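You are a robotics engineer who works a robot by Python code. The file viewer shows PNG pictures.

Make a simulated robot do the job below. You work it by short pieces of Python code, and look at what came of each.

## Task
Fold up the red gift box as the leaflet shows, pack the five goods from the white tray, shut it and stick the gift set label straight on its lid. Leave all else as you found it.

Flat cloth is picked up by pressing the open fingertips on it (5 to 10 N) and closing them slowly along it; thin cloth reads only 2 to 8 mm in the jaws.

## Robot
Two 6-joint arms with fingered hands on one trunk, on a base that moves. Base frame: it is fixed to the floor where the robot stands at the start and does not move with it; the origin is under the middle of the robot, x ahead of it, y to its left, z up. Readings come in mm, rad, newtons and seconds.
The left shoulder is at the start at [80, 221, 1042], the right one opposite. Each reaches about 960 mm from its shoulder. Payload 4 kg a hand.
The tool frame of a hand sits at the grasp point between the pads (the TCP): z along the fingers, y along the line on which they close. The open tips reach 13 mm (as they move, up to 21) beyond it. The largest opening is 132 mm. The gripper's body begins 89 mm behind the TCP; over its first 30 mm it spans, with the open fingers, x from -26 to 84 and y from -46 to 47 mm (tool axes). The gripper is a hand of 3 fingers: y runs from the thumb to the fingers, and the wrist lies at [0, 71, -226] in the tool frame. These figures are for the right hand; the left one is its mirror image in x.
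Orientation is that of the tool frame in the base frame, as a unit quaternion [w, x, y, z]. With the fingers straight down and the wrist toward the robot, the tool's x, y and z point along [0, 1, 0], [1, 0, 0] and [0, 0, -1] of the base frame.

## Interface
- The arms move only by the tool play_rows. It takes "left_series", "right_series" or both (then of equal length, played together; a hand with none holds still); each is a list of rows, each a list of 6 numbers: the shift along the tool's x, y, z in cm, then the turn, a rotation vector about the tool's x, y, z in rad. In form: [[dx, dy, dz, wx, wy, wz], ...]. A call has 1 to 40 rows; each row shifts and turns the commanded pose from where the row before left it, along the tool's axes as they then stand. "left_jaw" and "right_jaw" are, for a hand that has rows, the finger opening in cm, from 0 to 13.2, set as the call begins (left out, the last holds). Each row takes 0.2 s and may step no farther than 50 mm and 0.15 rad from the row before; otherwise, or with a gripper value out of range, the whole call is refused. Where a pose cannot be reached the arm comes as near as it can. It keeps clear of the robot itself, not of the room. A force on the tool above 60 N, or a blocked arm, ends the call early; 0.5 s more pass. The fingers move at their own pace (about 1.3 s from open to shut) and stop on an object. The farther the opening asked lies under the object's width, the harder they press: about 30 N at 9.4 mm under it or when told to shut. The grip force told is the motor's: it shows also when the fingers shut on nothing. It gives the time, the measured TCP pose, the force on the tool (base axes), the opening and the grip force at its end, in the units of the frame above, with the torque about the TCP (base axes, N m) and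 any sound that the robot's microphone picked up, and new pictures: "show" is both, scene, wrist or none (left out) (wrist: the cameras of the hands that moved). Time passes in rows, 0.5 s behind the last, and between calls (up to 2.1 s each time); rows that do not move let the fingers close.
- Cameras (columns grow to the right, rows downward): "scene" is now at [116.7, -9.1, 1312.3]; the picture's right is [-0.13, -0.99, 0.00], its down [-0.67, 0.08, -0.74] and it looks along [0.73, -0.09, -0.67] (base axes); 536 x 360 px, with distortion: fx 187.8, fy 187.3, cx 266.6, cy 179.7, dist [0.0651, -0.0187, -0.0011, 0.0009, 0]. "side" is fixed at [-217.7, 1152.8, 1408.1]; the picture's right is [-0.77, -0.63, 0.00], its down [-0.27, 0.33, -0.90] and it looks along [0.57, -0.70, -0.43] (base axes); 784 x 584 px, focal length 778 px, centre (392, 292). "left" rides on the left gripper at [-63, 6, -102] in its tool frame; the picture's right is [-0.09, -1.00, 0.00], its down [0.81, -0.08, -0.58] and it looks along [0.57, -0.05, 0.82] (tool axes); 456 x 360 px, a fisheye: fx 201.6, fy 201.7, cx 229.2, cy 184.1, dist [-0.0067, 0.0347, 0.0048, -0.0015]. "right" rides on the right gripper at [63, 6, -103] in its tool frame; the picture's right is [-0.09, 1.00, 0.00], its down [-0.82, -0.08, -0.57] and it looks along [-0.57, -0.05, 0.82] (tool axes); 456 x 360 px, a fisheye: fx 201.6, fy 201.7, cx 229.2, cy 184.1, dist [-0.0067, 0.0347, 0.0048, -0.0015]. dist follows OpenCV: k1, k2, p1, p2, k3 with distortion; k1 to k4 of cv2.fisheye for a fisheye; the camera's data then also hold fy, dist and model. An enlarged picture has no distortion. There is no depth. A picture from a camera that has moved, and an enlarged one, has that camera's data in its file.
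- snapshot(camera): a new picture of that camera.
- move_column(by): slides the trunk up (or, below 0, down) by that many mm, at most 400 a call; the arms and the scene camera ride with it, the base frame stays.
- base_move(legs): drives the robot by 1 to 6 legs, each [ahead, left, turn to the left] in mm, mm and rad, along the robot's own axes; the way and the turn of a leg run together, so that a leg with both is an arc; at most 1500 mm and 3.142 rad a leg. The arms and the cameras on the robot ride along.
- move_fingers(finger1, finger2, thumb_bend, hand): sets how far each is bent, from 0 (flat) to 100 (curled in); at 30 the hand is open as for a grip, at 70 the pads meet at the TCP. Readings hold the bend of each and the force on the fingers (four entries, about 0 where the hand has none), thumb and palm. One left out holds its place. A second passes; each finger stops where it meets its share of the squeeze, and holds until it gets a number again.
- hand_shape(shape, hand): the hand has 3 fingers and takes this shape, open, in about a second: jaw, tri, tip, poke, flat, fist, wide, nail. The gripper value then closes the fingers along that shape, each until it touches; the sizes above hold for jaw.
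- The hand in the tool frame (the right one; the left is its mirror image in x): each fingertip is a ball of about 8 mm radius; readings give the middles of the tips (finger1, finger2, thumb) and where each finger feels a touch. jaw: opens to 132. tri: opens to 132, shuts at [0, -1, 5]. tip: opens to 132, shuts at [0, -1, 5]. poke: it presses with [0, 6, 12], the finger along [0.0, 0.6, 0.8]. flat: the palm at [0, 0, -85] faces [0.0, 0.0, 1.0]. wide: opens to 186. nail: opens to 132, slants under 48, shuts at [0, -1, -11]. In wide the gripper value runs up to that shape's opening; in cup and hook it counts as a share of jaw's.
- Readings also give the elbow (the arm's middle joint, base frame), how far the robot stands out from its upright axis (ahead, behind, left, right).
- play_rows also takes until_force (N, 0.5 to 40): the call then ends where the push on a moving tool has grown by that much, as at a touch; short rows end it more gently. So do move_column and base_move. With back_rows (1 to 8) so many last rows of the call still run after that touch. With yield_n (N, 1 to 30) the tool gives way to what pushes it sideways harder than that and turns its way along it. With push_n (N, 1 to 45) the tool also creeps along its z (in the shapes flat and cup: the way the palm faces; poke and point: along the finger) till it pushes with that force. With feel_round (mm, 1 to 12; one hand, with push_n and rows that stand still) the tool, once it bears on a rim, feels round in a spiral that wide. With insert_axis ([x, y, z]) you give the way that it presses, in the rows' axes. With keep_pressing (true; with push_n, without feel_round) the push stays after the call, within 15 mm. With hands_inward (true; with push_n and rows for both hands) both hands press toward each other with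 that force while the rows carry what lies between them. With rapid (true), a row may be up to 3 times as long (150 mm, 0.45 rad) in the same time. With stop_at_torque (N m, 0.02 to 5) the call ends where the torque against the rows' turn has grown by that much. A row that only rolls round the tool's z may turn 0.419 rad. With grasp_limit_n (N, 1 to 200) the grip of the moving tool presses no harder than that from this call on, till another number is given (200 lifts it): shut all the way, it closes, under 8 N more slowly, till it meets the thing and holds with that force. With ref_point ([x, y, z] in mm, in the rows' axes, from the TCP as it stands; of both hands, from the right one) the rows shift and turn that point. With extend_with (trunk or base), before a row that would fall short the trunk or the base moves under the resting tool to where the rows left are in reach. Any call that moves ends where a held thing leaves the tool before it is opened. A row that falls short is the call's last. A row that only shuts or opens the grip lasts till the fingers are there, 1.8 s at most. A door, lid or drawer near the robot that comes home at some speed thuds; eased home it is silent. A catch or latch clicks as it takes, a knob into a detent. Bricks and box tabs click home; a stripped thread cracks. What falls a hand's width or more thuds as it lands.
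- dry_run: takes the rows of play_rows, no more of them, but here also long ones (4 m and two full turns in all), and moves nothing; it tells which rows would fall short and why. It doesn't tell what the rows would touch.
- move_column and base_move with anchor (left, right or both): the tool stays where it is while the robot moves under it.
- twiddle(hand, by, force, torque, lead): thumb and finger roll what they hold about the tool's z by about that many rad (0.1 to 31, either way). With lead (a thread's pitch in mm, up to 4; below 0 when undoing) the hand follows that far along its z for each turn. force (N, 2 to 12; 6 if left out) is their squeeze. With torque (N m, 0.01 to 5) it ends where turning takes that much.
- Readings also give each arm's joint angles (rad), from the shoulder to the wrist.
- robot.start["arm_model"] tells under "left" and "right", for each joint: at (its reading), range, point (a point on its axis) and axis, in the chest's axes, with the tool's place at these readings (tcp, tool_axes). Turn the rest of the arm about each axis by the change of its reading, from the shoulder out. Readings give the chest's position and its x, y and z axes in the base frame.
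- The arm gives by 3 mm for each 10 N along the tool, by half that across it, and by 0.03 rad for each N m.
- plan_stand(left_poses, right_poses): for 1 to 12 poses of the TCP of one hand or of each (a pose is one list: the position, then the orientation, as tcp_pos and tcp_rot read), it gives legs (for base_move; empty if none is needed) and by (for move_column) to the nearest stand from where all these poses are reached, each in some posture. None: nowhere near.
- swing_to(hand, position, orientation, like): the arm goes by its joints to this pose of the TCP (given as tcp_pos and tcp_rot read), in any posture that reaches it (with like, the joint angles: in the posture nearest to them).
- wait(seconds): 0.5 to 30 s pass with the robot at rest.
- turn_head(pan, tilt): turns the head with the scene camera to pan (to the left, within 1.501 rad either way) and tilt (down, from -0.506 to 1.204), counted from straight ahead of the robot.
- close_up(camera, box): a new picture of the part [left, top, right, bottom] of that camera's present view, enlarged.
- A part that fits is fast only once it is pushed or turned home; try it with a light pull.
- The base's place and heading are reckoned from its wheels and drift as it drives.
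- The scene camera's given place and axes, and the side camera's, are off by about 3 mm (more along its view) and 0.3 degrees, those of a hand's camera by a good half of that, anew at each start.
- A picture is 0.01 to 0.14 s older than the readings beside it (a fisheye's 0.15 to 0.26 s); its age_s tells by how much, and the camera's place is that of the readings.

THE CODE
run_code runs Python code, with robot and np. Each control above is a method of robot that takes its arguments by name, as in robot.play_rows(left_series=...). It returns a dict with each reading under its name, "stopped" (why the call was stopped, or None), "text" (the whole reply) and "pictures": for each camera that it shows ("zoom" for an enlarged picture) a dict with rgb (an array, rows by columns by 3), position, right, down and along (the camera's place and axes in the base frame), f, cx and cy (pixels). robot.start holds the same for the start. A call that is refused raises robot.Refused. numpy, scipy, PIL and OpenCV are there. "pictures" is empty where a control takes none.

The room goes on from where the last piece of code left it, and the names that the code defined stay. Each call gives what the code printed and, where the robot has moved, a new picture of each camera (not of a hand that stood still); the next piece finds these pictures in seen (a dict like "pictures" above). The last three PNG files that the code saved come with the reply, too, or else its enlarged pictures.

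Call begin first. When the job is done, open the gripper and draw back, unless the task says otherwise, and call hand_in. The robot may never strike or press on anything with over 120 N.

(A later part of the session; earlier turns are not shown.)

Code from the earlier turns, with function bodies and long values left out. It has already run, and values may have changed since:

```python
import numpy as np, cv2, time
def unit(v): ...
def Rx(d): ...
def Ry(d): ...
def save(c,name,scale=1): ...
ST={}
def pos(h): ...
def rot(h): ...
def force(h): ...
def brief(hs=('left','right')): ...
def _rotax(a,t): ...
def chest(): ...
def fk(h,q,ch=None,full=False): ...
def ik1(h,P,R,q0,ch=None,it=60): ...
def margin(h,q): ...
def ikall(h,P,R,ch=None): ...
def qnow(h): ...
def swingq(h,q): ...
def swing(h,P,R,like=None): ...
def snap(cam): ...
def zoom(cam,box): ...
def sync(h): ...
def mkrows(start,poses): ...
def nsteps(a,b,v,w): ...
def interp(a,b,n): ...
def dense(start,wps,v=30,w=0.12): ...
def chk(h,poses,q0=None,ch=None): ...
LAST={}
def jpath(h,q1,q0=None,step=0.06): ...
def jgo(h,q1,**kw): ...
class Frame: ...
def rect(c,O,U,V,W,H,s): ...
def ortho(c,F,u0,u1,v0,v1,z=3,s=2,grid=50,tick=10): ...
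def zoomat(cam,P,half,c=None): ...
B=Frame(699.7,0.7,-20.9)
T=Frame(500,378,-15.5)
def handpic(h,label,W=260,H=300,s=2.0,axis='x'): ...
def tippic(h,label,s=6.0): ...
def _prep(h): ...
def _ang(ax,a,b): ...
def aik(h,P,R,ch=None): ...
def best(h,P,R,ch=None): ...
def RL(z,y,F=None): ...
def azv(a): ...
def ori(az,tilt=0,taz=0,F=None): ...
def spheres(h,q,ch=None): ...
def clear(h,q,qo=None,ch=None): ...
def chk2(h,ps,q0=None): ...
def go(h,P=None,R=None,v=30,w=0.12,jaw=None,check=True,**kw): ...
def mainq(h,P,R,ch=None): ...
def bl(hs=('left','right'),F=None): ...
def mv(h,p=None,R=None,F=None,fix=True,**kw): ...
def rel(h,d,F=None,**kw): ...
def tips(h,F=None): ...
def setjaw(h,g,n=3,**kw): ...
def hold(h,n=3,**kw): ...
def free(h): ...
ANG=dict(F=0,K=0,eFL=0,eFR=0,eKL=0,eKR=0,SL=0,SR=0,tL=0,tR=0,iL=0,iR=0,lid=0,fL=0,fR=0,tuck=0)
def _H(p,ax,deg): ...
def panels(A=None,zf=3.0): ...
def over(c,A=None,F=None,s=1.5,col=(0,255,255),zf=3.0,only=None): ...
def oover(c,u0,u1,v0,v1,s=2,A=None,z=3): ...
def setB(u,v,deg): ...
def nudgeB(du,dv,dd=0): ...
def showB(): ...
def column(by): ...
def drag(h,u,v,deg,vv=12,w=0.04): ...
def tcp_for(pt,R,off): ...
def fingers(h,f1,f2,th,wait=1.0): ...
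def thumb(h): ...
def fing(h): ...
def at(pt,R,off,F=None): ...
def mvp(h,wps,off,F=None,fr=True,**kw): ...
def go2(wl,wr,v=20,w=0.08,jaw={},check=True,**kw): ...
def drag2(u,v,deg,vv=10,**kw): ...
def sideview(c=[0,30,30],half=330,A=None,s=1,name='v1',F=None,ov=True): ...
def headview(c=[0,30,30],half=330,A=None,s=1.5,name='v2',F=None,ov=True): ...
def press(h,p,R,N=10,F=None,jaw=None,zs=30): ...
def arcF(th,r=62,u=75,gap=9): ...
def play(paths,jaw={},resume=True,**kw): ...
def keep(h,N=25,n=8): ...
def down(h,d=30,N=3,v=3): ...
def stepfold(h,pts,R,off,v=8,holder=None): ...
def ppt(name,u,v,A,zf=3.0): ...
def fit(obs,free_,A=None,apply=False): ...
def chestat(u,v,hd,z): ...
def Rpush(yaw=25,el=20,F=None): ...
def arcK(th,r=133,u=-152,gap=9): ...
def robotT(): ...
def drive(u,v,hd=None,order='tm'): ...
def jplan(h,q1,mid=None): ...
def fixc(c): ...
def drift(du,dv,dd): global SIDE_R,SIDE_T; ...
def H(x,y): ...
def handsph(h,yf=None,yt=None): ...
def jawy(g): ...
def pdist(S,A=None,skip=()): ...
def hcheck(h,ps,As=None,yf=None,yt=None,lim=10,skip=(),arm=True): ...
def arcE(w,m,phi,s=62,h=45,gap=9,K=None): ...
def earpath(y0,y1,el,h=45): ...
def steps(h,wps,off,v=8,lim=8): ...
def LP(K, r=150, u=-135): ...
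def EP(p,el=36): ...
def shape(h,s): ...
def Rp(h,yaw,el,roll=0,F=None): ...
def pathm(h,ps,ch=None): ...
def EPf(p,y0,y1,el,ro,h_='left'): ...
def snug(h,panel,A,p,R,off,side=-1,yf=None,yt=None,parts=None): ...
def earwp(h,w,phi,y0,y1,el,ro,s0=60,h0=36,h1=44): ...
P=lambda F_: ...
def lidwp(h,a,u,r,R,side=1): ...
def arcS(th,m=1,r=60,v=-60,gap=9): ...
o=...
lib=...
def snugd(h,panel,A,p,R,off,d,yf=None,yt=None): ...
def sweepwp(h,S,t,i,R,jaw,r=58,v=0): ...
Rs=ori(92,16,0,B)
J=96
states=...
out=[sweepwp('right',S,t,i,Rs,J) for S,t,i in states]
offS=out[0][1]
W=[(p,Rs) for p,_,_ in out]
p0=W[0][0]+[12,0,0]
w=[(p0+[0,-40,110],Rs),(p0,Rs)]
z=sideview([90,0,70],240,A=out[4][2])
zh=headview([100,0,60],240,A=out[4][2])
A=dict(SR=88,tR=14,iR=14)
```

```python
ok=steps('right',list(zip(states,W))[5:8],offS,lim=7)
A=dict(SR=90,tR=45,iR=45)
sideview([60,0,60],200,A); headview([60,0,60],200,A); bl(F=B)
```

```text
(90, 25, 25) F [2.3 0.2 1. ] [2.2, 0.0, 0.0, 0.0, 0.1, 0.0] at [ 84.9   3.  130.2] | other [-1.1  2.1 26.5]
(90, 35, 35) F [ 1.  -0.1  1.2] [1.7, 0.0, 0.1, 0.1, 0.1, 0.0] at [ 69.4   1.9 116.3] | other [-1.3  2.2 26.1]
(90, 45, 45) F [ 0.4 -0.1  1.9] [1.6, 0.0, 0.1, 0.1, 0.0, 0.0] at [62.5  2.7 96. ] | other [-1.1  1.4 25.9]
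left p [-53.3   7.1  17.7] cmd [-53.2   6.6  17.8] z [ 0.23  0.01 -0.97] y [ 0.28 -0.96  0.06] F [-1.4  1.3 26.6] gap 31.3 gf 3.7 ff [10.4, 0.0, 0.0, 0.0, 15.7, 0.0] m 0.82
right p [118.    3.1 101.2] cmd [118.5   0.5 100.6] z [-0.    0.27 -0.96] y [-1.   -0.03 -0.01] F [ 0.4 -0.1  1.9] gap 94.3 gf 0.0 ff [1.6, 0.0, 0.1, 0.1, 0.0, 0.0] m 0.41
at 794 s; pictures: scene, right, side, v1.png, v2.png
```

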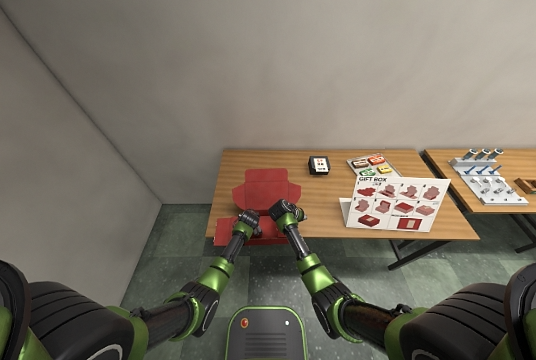

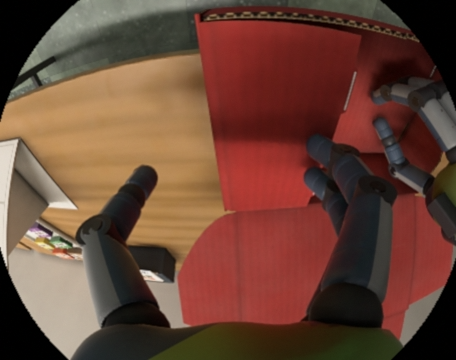

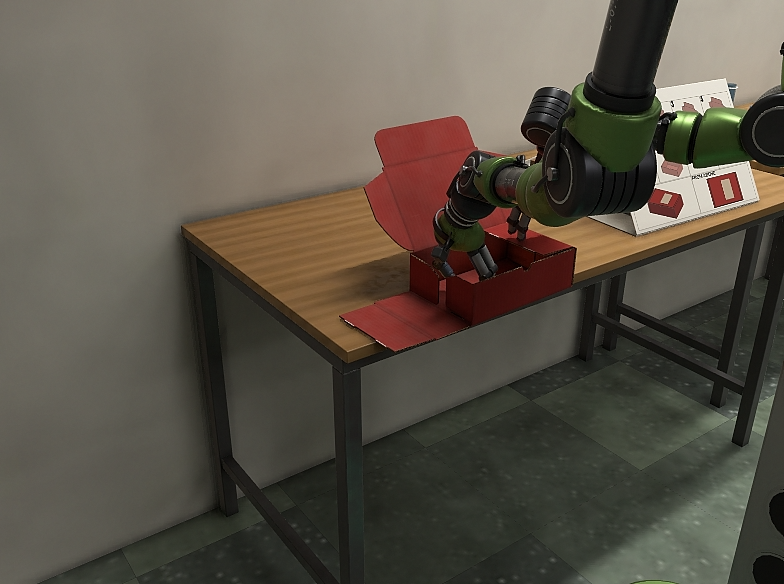

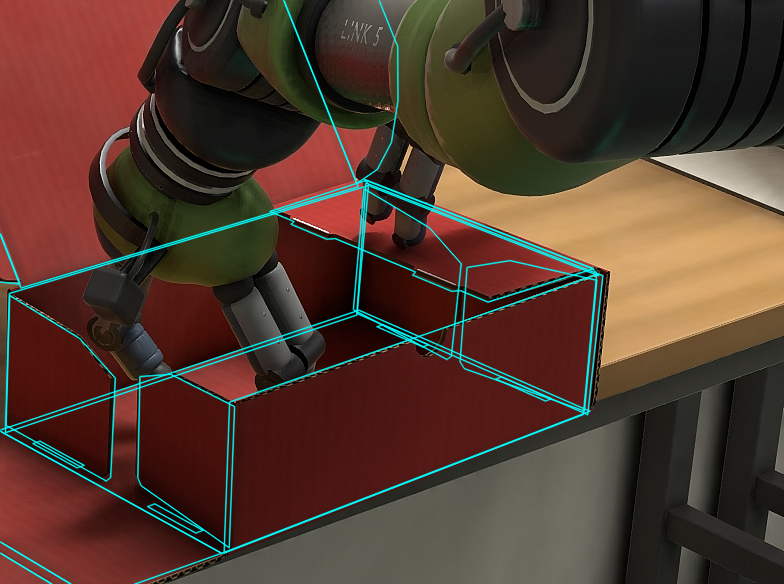

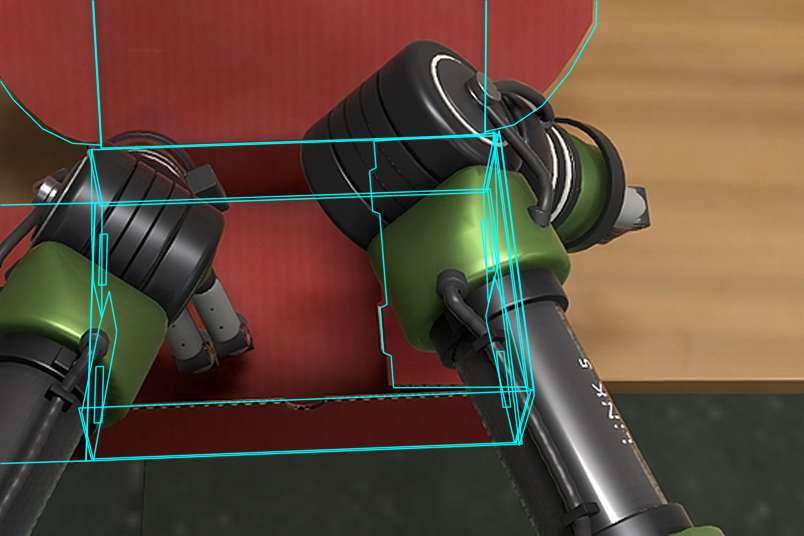

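```python
ok=steps('right',list(zip(states,W))[8:],offS,lim=7)
A=dict(SR=90,tR=67,iR=67)
sideview([60,0,60],200,A); headview([60,0,60],200,A); bl(F=B)
```

```text
(90, 55, 55) F [-0.4 -0.   1.6] [1.3, 0.1, 0.0, 0.1, 0.0, 0.1] at [59.5  2.7 73.2] | other [-0.5  0.6 25.1]
(90, 62, 62) F [-0.6  0.2  1.2] [1.1, 0.0, 0.1, 0.0, 0.1, 0.0] at [63.7  1.7 59.2] | other [-1.3  1.1 25.9]
(90, 67, 67) F [-0.4  0.8  2.2] [2.1, 0.0, 0.0, 0.0, 0.1, 0.0] at [67.6  0.4 49.7] | other [-0.9  1.3 26.4]
left p [-53.3   7.1  17.7] cmd [-53.2   6.6  17.8] z [ 0.23  0.01 -0.97] y [ 0.28 -0.96  0.06] F [-1.   1.7 26.6] gap 31.3 gf 4.0 ff [10.5, 0.0, 0.0, 0.0, 15.6, 0.1] m 0.82
right p [123.1   0.6  55.1] cmd [124.8   0.5  54. ] z [ 0.    0.27 -0.96] y [-1.   -0.03 -0.01] F [-0.4  0.8  2.2] gap 93.8 gf 0.1 ff [2.1, 0.0, 0.0, 0.0, 0.1, 0.0] m 0.52
at 800 s; pictures: scene, right, side, v1.png, v2.png
```

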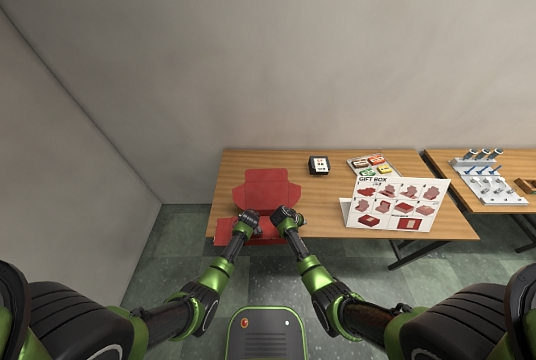

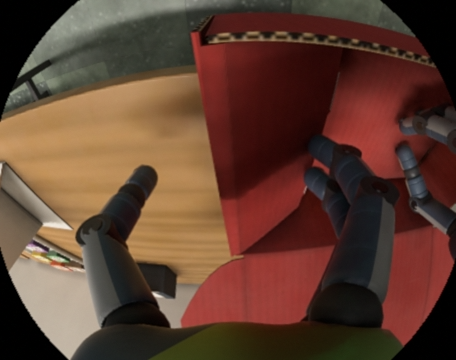

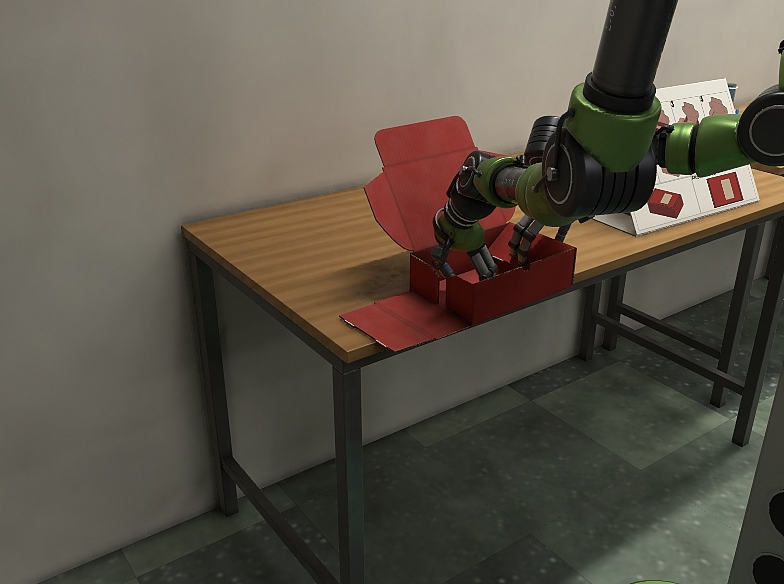

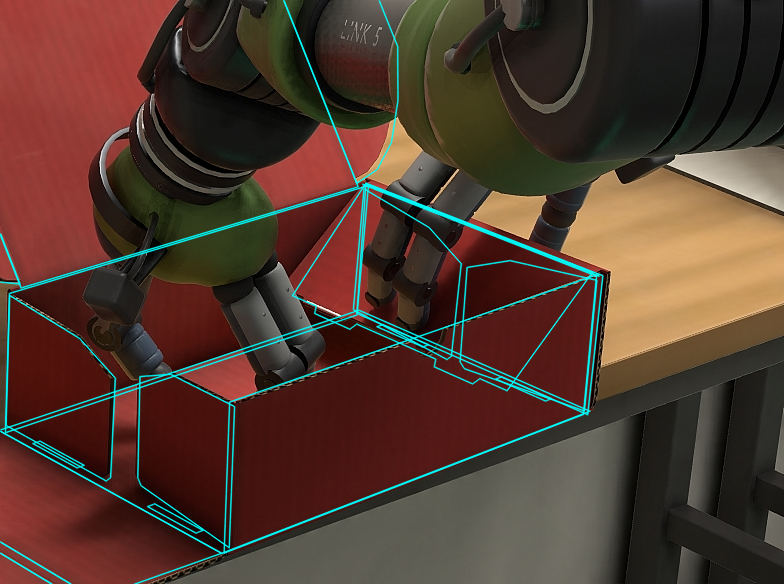

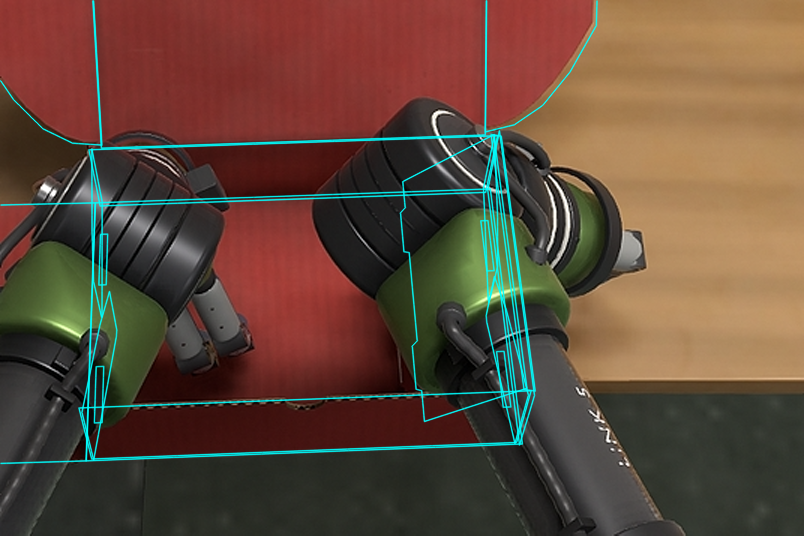

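```python
for Jw,z in [(72,42),(50,35),(32,32)]:
    go(h:='right',B.w([123.5,0.5,z]),Rs,v=4,jaw=Jw,grasp_limit_n=15); hold('right',4); bl('right',B); print(tips('right',B).round(1))
A=dict(SR=90,tR=84,iR=84)
sideview([60,0,60],200,A); headview([60,0,60],200,A)
```

```text
right p [121.3   2.2  42.8] cmd [123.5   0.5  42. ] z [ 0.    0.27 -0.96] y [-1.   -0.03 -0.01] F [-1.9 -0.4  1.2] gap 73.0 gf 0.0 ff [2.2, 0.1, 0.1, 0.0, 0.1, 0.0] m 0.55
[[ 76.9  -9.   34.2]
 [ 76.3  13.7  40.3]
 [166.    4.1  38. ]]
right p [121.    2.   35.7] cmd [123.5   0.5  35. ] z [ 0.    0.27 -0.96] y [-1.   -0.03 -0.01] F [-2.7 -0.1  0.1] gap 50.0 gf 0.0 ff [2.2, 0.1, 0.0, 0.1, 0.1, 0.0] m 0.56
[[ 87.6  -9.1  27.4]
 [ 87.2  13.9  32.8]
 [155.1   4.2  33. ]]
right p [121.1   3.1  33. ] cmd [123.5   0.5  32. ] z [ 0.    0.28 -0.96] y [-1.   -0.03 -0.01] F [-2.9 -0.4  1.3] gap 31.1 gf 0.2 ff [2.8, 0.2, 0.0, 0.0, 0.0, 0.1] m 0.57
[[ 95.7  -7.6  23.7]
 [ 95.5  15.6  30.9]
 [144.9   4.5  29. ]]
at 807 s; pictures: scene, right, side, v1.png, v2.png
```

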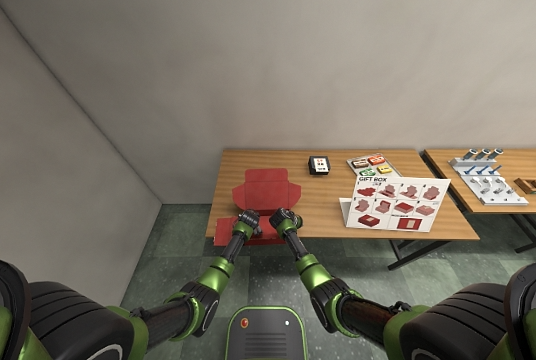

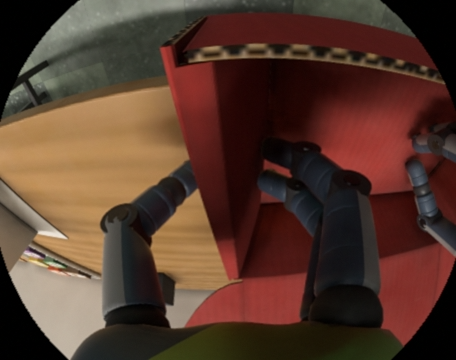

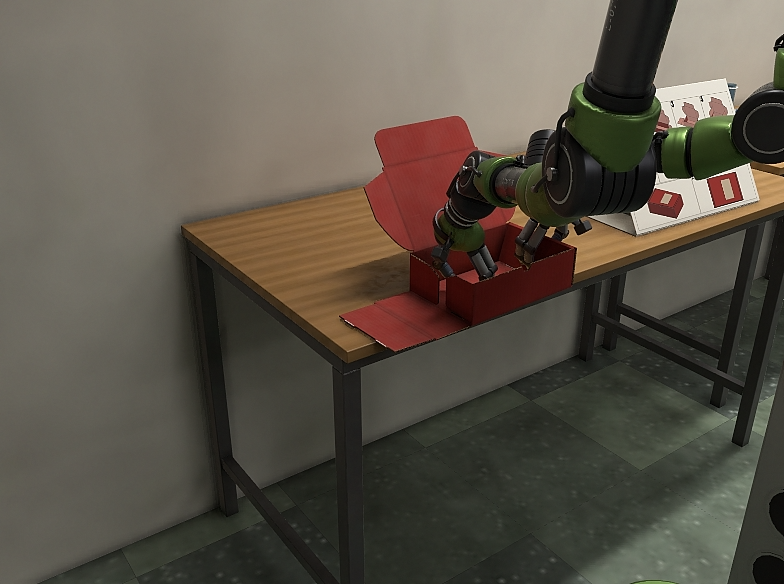

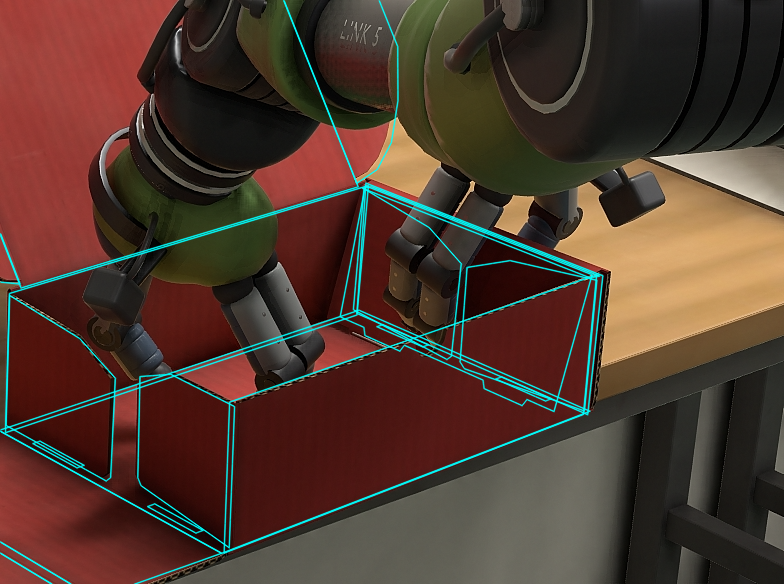

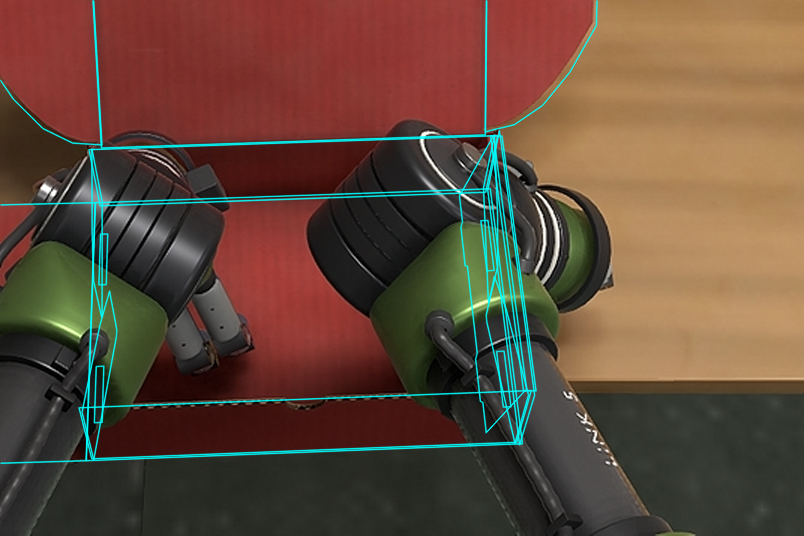

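```python
for Jw,u in [(18,125),(0,125.5)]:
    r=go('right',B.w([u,0.5,31]),Rs,v=4,jaw=Jw,grasp_limit_n=15); hold('right',5); bl('right',B); print(tips('right',B).round(1))
print(LAST['r']['text'][-900:])
A=dict(SR=90,tR=90,iR=90)
sideview([60,0,60],200,A)
```

```text
right p [121.8   3.4  32.2] cmd [125.    0.5  31. ] z [-0.    0.28 -0.96] y [-1.   -0.03 -0.01] F [-6.  -0.1  1.8] gap 26.9 gf 14.5 ff [7.8, 6.2, 0.1, 0.1, 8.0, 0.0] m 0.58
[[ 98.4  -7.3  24.3]
 [ 98.3  14.8  30.3]
 [135.6   3.7  30.1]]
right p [121.8   3.4  32.2] cmd [125.5   0.5  31. ] z [-0.    0.28 -0.96] y [-1.   -0.03 -0.01] F [-5.9 -0.4  2. ] gap 26.9 gf 15.1 ff [7.8, 6.0, 0.0, 0.0, 7.7, 0.0] m 0.58
[[ 98.4  -7.3  24.3]
 [ 98.3  14.8  30.3]
 [136.2   4.5  31.7]]
t_tcp_rot: [0.138, 0.098, 0.985, -0.017]
right_wrist_force: [1.3, 6.1, 1.9]
right_mean force: [0.9, 5.85, 2.05]
right_torque: [0.15, -0.04, -0.03]
right_finger_gap: 26.9
right_finger_force: 15.1
right_shape: jaw
right_bend: [60.0, 62.0, 64.0]
right_finger forces: [7.8, 6.0, 0.0, 0.0, 7.7, 0.0]
right_fingertips: [[11.8, 23.8, 4.7], [-11.1, 23.2, 5.0], [-0.5, -14.4, 0.8]]
right_touch: [[12.3, 19.1, 6.0], [-11.1, 16.3, 6.4], [-0.1, -7.5, 0.8]]
right_joint angles: [-0.389, 0.15, 0.0, 1.225, -0.759, -1.431, -1.016]
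right_elbow: [51.2, -21.8, 1152.3]
right joints allow a turn about the tool's z of: [4.363, -1.571]
trunk travel left (down, up): [-770.0, 70.0]
robot x, y, heading: [-57.2, 200.0, -0.265]
stands out: [598.0, 290.0, 314.0, 314.0]
chest position: [-60.5, 201.7, 1517.3]
chest axes: [[0.9643, -0.2647, 0.0002], [0.2647, 0.9643, -0.0005], [0.0, 0.0005, 1.0]]
head pan, tilt: [0.0, 0.902]
at 811 s; pictures: scene, right, side, v1.png
```

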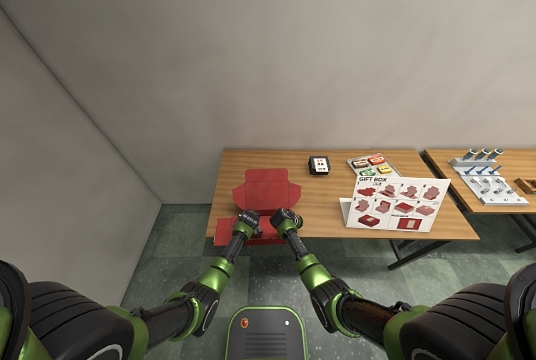

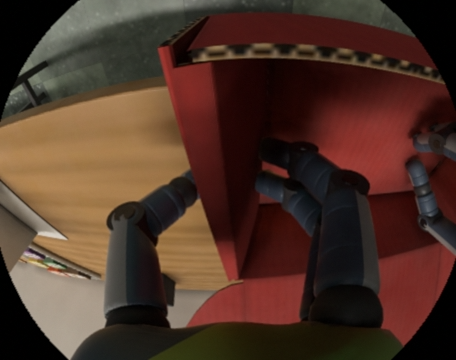

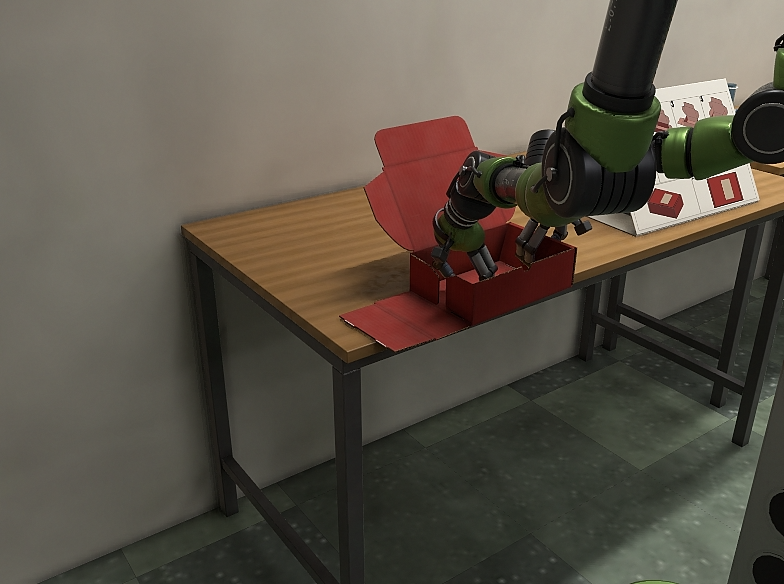

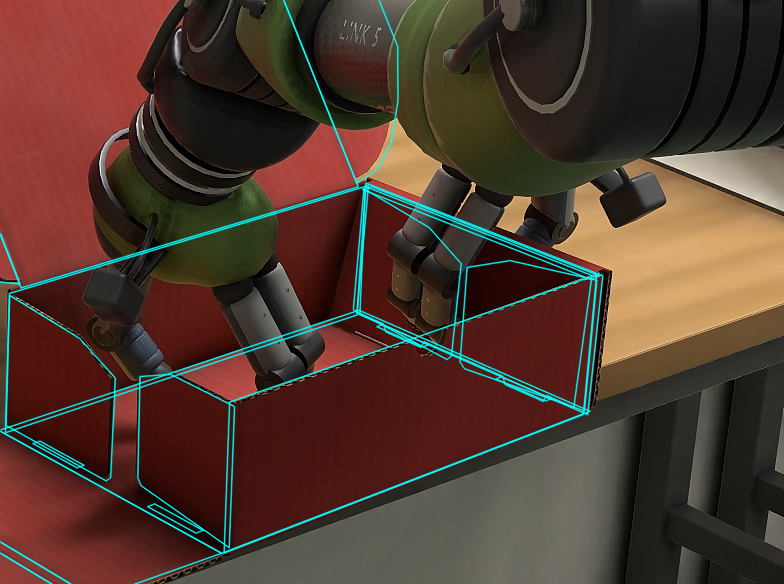

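```python
for N in (22,30):
    r=go('right',B.w([124,0.5,31]),Rs,v=4,jaw=0,grasp_limit_n=N); hold('right',6); bl('right',B); print(tips('right',B).round(1))
    if ST['right_finger_gap']<14: break
A=dict(SR=90,tR=90,iR=90)
sideview([90,0,40],130,A,ov=False)
c=zoom('right',[130,0,370,300]); save(c,'v2',1.5)
```

```text
right p [120.8   3.3  31.4] cmd [124.    0.5  31. ] z [ 0.    0.28 -0.96] y [-1.   -0.03 -0.01] F [-1.1  0.2  2.2] gap 24.0 gf 22.5 ff [8.7, 7.6, 0.0, 0.0, 15.6, 0.0] m 0.57
[[101.3  -7.8  22.6]
 [102.6  16.   31.4]
 [135.2   4.4  30.9]]
right p [125.2   2.6  30.7] cmd [124.    0.5  31. ] z [ 0.01  0.27 -0.96] y [-1.   -0.03 -0.01] F [8.1 1.2 0.1] gap 16.7 gf 30.2 ff [7.7, 7.8, 0.0, 0.0, 23.8, 0.1] m 0.58
[[113.3  -8.4  23.7]
 [113.6  14.2  30.9]
 [134.    2.8  31.8]]
at 816 s; pictures: scene, right, side, v1.png, v2.png
```

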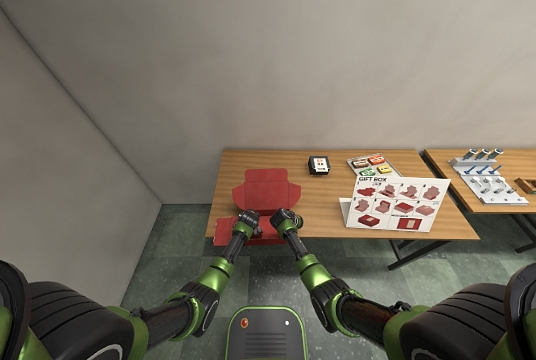

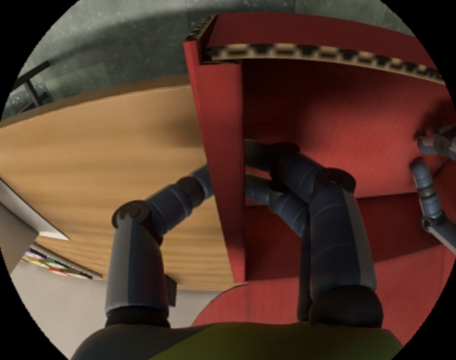

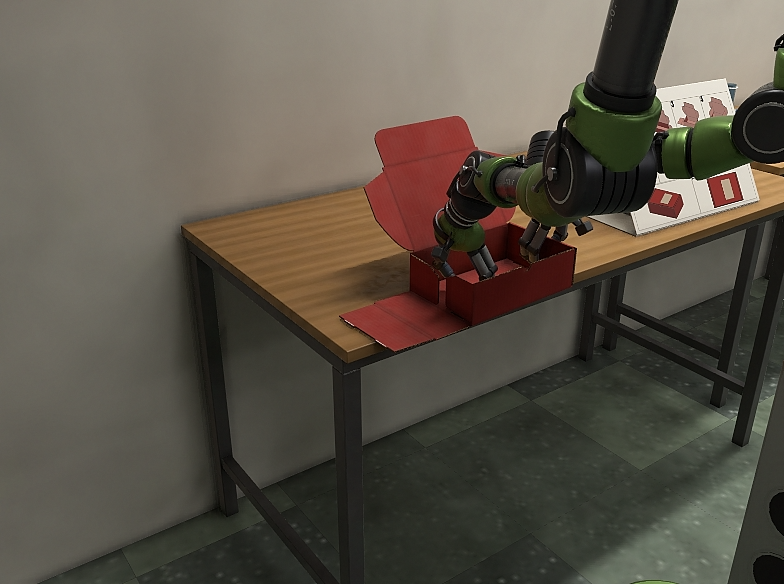

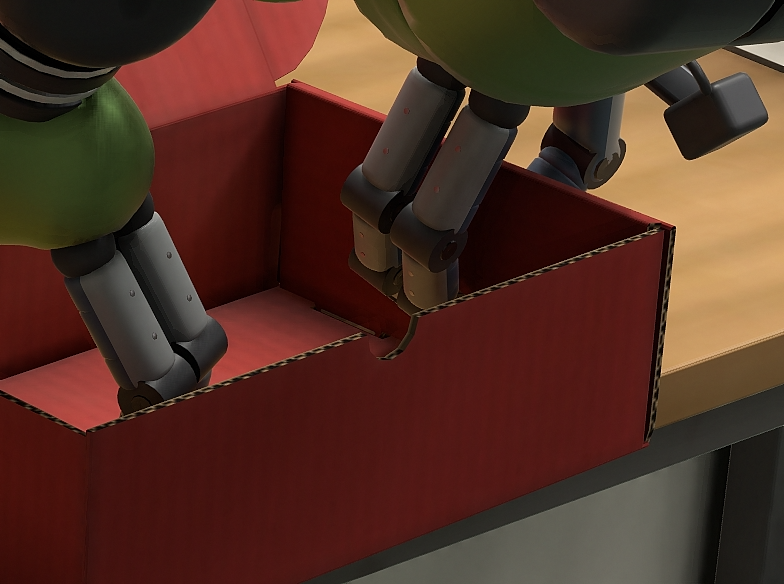

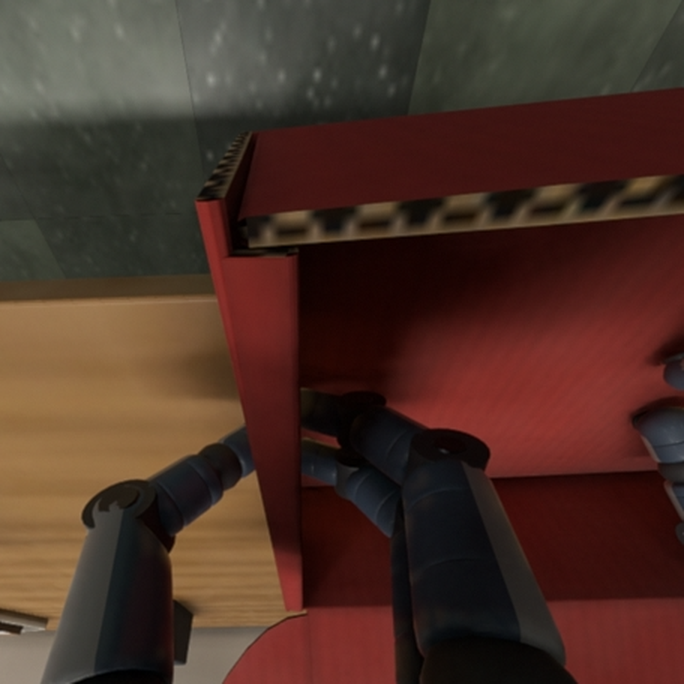

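```python
print(LAST['r']['text'][:300])
A=dict(SR=90,tR=90,iR=90)
z=zoomat('side',B.w([118,45,10]),40); save(z,'v1'); save(over(z,A,s=1),'v2')
print([k for k in LAST['r'].keys()])
```

```text
t: 815.5
left_tcp_pos: [466.8, 104.7, 817.5]
left_tcp_rot: [0.096, 0.724, -0.68, 0.059]
left_wrist_force: [1.4, 1.7, 26.6]
left_mean force: [1.98, 2.64, 26.31]
left_still pressing with: 26
left_torque: [0.23, -0.14, 0.03]
left_finger_gap: 30.9
left_finger_force: 4.1
left_shape: jaw
left_bend: [62.0,
['stopped', 'text', 't', 'left_tcp_pos', 'left_tcp_rot', 'left_wrist_force', 'left_mean force', 'left_still pressing with', 'left_torque', 'left_finger_gap', 'left_finger_force', 'left_shape', 'left_bend', 'left_finger forces', 'left_fingertips', 'left_touch', 'left_joint angles', 'left_elbow', 'right_tcp_pos', 'right_tcp_rot', 'right_wrist_force', 'right_mean force', 'right_torque', 'right_finger_gap', 'right_finger_force', 'right_shape', 'right_bend', 'right_finger forces', 'right_fingertips', 'right_touch', 'right_joint angles', 'right_elbow', "right joints allow a turn about the tool's z of", 'trunk travel left (down, up)', 'robot x, y, heading', 'stands out', 'chest position', 'chest axes', 'head pan, tilt', 'pictures']
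at 816 s; pictures: v1.png, v2.png
```

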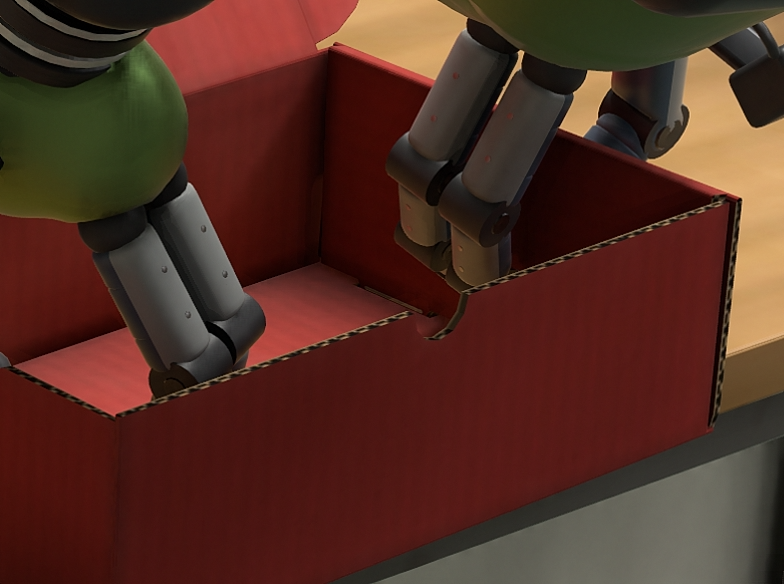

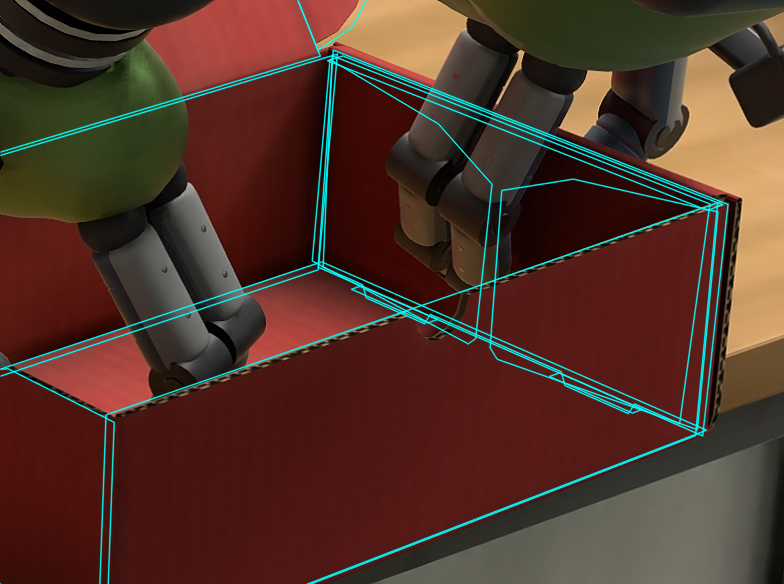

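```python
r=go('right',B.w([127.5,0.5,31]),Rs,v=2,jaw=0,grasp_limit_n=42); print(r['text'][:60],r['text'][-200:]); hold('right',6); bl('right',B); print(tips('right',B).round(1),ST['right_bend'],ST['right_touch'])
z=zoomat('side',B.w([118,45,10]),40); save(z,'v1')
c=zoom('right',[150,0,310,130]); save(c,'v2',1.5)
```

```text
t: 816.3
left_tcp_pos: [466.8, 104.7, 817.5]
left_tcp_rot: [ 
stands out: [598.0, 290.0, 313.0, 315.0]
chest position: [-60.5, 200.0, 1517.7]
chest axes: [[0.9644, -0.2645, -0.0002], [0.2645, 0.9644, 0.0003], [0.0001, -0.0003, 1.0]]
head pan, tilt: [0.0, 0.902]
right p [126.3   3.5  30.6] cmd [127.5   0.5  31. ] z [ 0.    0.28 -0.96] y [-1.   -0.03 -0.01] F [ 2.2 -0.   0.2] gap 16.0 gf 29.8 ff [9.5, 9.9, 0.0, 0.1, 21.6, 0.1] m 0.58
[[114.4  -7.5  23.7]
 [113.6  15.5  30.6]
 [135.1   3.8  31.6]] [68.0, 69.0, 67.0] [[12.1, 6.9, 2.4], [-11.5, 6.7, 2.5], [-0.5, -3.0, 0.2]]
at 818 s; pictures: scene, side, v1.png, v2.png
```

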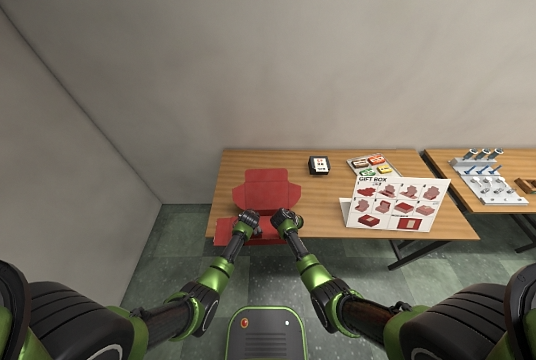

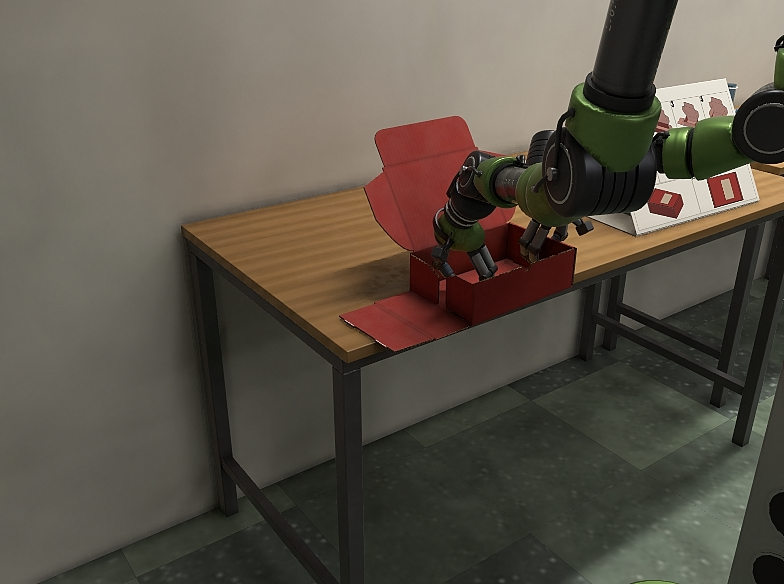

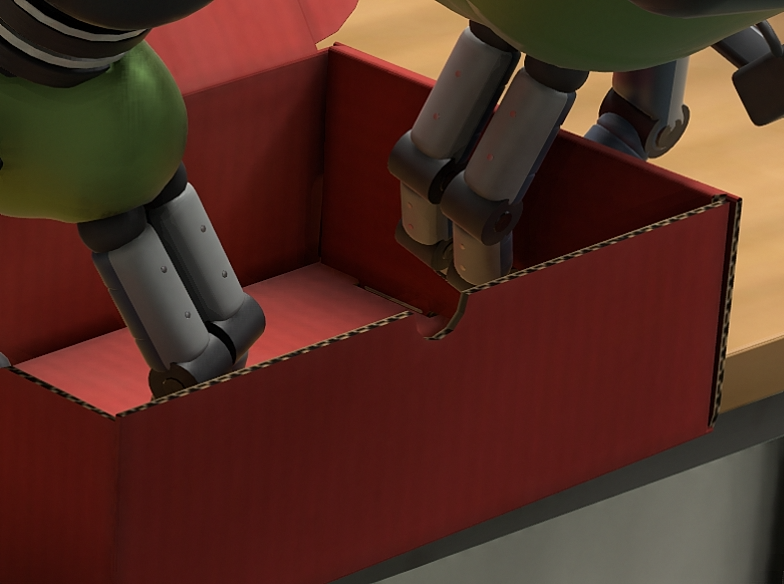

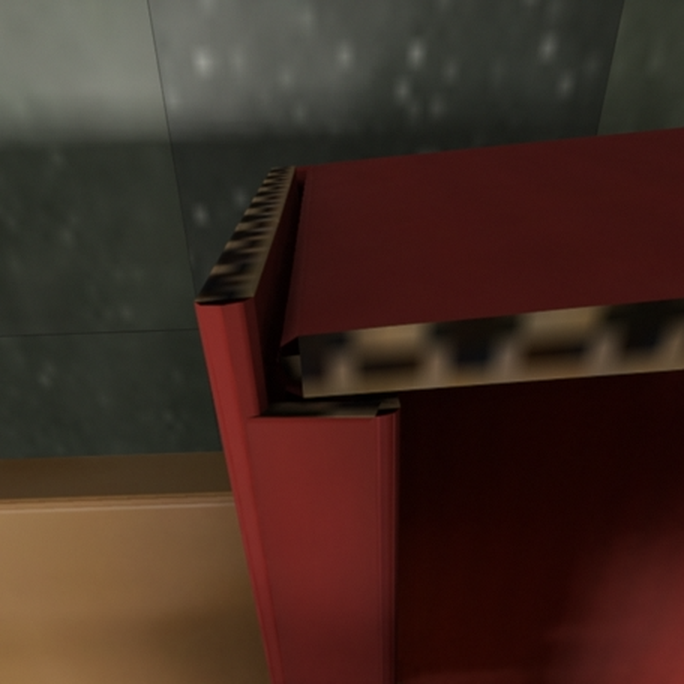

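```python
r=setjaw('right',45,n=6); hold('right',3); bl(F=B); print(tips('right',B).round(1))
z=zoomat('side',B.w([118,45,10]),40); save(z,'v1')
c=zoom('right',[130,0,370,300]); save(c,'v2',1.5)
```

```text
>> heard: click, click
left p [-53.3   7.   17.5] cmd [-53.2   6.6  17.8] z [ 0.23  0.   -0.97] y [ 0.28 -0.96  0.06] F [-1.2  1.3 26. ] gap 30.8 gf 3.8 ff [10.9, 0.0, 0.0, 0.0, 15.2, 0.0] m 0.82
right p [125.    3.4  31.4] cmd [127.5   0.5  31. ] z [ 0.    0.28 -0.96] y [-1.   -0.03 -0.01] F [ 0.2 -0.1  0. ] gap 44.4 gf 0.1 ff [0.0, 0.1, 0.0, 0.0, 0.0, 0.0] m 0.58
[[ 95.2  -7.1  22.3]
 [ 95.2  14.6  29.4]
 [156.1   6.2  28.3]]
at 821 s; pictures: scene, right, side, v1.png, v2.png
```

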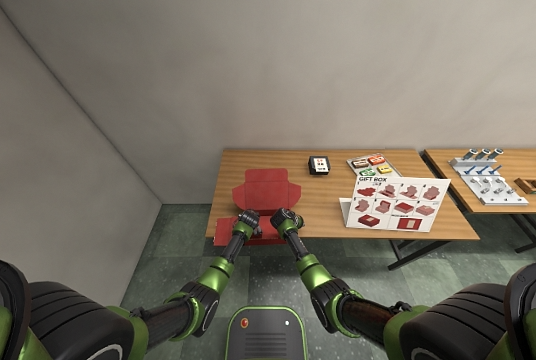

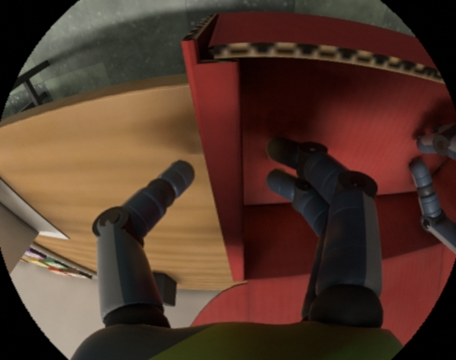

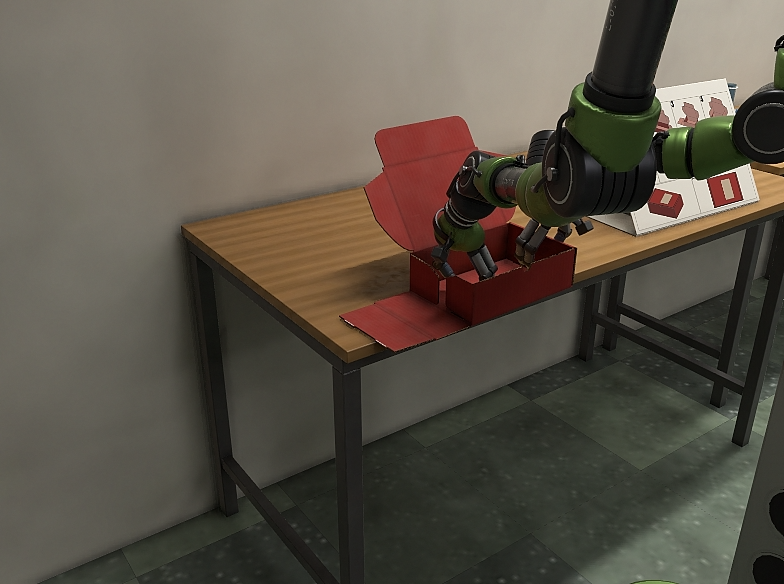

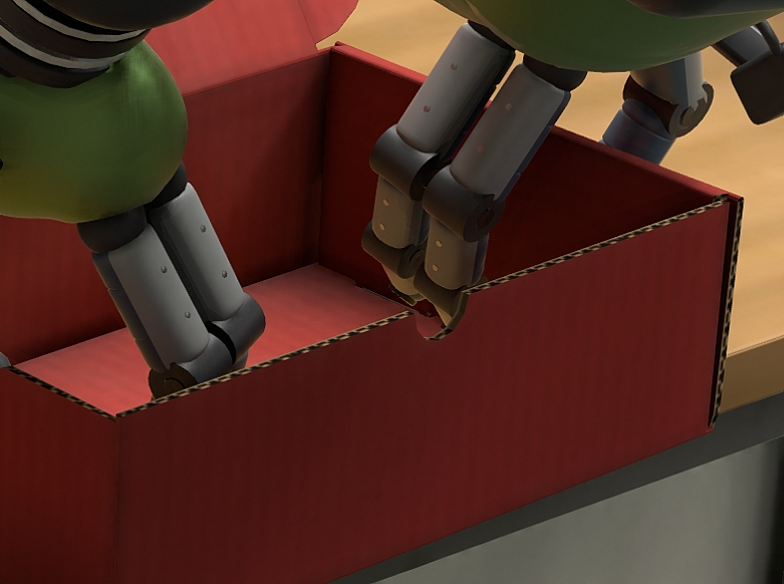

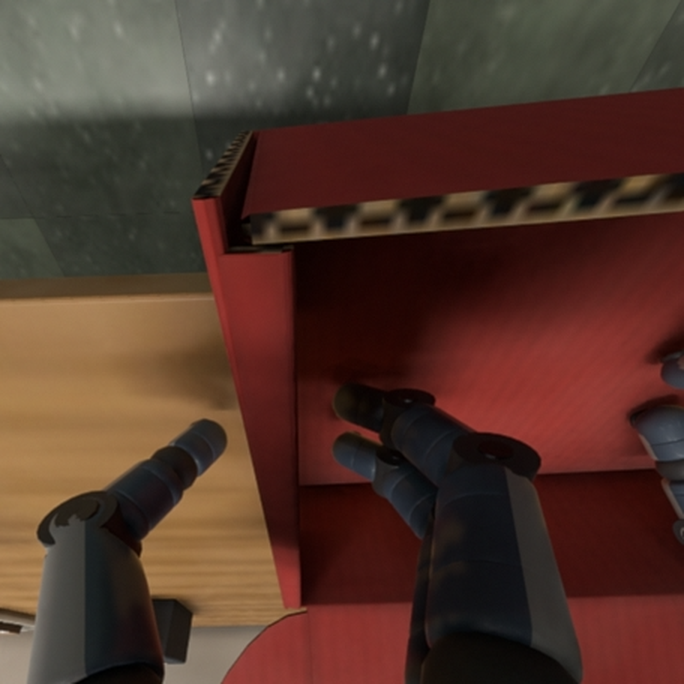

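```python
ANG.update(SR=89.5,tR=90,iR=90.5)
mv('right',[125,0,130],Rs,F=B,v=15)
import dis
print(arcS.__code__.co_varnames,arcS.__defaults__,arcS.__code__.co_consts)
for th in (-5,0,20,40,60): print(th,np.round(arcS(th,m=-1,v=-63,r=56),1))
for k,v in list(globals().items()):
    if isinstance(v,np.ndarray) and v.shape==(3,3) and abs(np.linalg.det(v)-1)<1e-3:
        L=B.M.T@v; print(k,'z',L[:,2].round(2),'y',L[:,1].round(2))
    if isinstance(v,np.ndarray) and v.shape==(3,) and k.startswith('off'): print(k,v)
```

```text
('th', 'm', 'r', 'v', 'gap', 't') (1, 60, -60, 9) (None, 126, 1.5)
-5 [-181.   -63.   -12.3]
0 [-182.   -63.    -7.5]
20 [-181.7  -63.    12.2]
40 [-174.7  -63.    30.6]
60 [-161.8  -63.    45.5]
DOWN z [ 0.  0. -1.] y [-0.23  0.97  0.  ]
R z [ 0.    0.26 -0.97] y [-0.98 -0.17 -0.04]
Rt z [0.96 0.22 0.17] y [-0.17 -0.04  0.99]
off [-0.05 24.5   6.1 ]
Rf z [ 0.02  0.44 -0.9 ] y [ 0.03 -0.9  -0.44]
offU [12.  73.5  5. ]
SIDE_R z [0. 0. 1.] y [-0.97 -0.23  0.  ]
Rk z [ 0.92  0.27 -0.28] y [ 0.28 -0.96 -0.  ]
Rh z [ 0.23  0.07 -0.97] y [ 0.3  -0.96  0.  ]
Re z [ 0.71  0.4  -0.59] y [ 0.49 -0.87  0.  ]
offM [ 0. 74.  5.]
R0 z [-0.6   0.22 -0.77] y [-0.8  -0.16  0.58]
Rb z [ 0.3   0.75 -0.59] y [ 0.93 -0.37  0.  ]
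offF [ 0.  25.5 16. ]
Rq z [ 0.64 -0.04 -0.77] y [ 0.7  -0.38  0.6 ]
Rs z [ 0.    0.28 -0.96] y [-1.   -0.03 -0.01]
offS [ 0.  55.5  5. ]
at 823 s; pictures: scene, right, side
```

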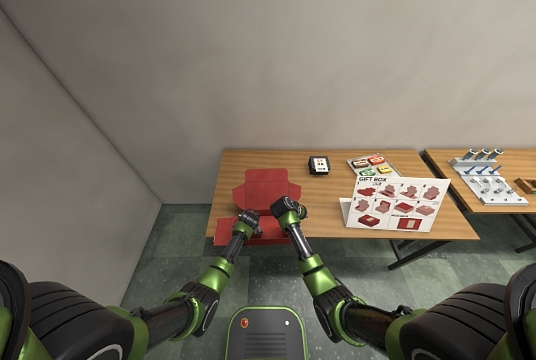

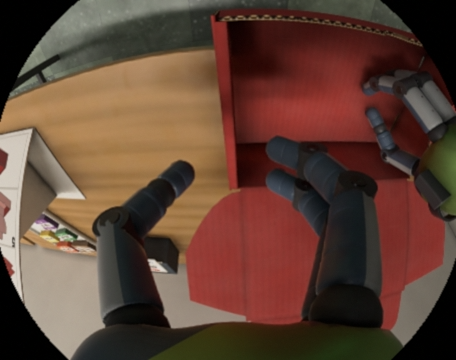

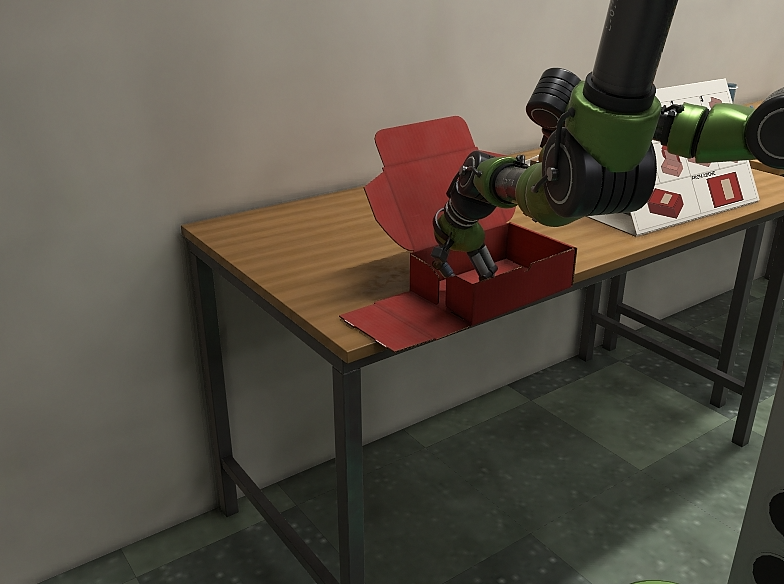

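```python
RhR=ori(160,F=B)@Ry(-12)@Rx(-4.5)
print((B.M.T@RhR).round(2))
print('hold',pathm('right',[(B.w([51,6,z]),RhR) for z in (130,17)]))
hcheck('right',[(B.w([51,6,z]),RhR) for z in (130,90,50,17)],None,*jawy(30),lim=15,arm=False)
offH=np.array([0,24.5,6.1])
for az in (180,190,200,210):
  for tl in (26,32):
    Rl=ori(az,tl,0,B)
    ths=[-5,0,15,30,45,60]
    ps=[at(arcS(t,m=-1,v=-63,r=56),Rl,offH,B) for t in ths]
    print(az,tl,pathm('left',ps)[0],end=' ')
    hcheck('left',ps,[dict(SL=max(t,0)) for t in ths],24.5,-96,lim=8,arm=False)
print(qnow('left'))
```

```text
[[ 0.92 -0.33 -0.22]
 [-0.33 -0.94 -0.  ]
 [-0.21  0.08 -0.98]]
hold (0.61, array([[-0.33 ,  0.093,  0.   ,  1.606, -0.24 , -1.096, -2.391],
       [-0.33 ,  0.142,  0.   ,  1.212, -0.311, -0.763, -2.274]]))
  near: {'base': (0, 'fingtip', 3), 'table': (3, 'fingtip', 3)}
180 26 0.34   near: {'SL': (-9, 'fingtip', 4), 'tL': (-1, 'fing2', 1), 'iL': (5, 'fing1', 3)}
180 32 -1.0   near: {'SL': (-10, 'fing2', 3), 'tL': (0, 'fing2', 1), 'iL': (6, 'fing2', 1)}
190 26 0.48   near: {'SL': (-10, 'fing2', 2), 'tL': (1, 'fing2', 1), 'iL': (-4, 'thumbtip', 5)}
190 32 -1.0   near: {'SL': (-9, 'fing2', 3), 'tL': (2, 'fing2', 1), 'iL': (1, 'thumbtip', 5)}
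200 26 0.62   near: {'SL': (-10, 'fing2', 1), 'tL': (3, 'fing2', 1), 'iL': (-10, 'thumb1', 5)}
200 32 -1.0   near: {'SL': (-9, 'fing2', 2), 'tL': (4, 'fingtip', 1), 'iL': (-10, 'thumb1', 5)}
210 26 0.75   near: {'SL': (-10, 'fing2', 2), 'tL': (5, 'fingtip', 1), 'iL': (-12, 'thumb0', 5)}
210 32 0.76   near: {'SL': (-10, 'fing2', 1), 'tL': (5, 'fingtip', 1), 'iL': (-10, 'thumb0', 5)}
[-0.361  0.12   0.     1.239 -0.365 -0.766 -2.183]
at 823 s; pictures: none, as the robot has not moved
```

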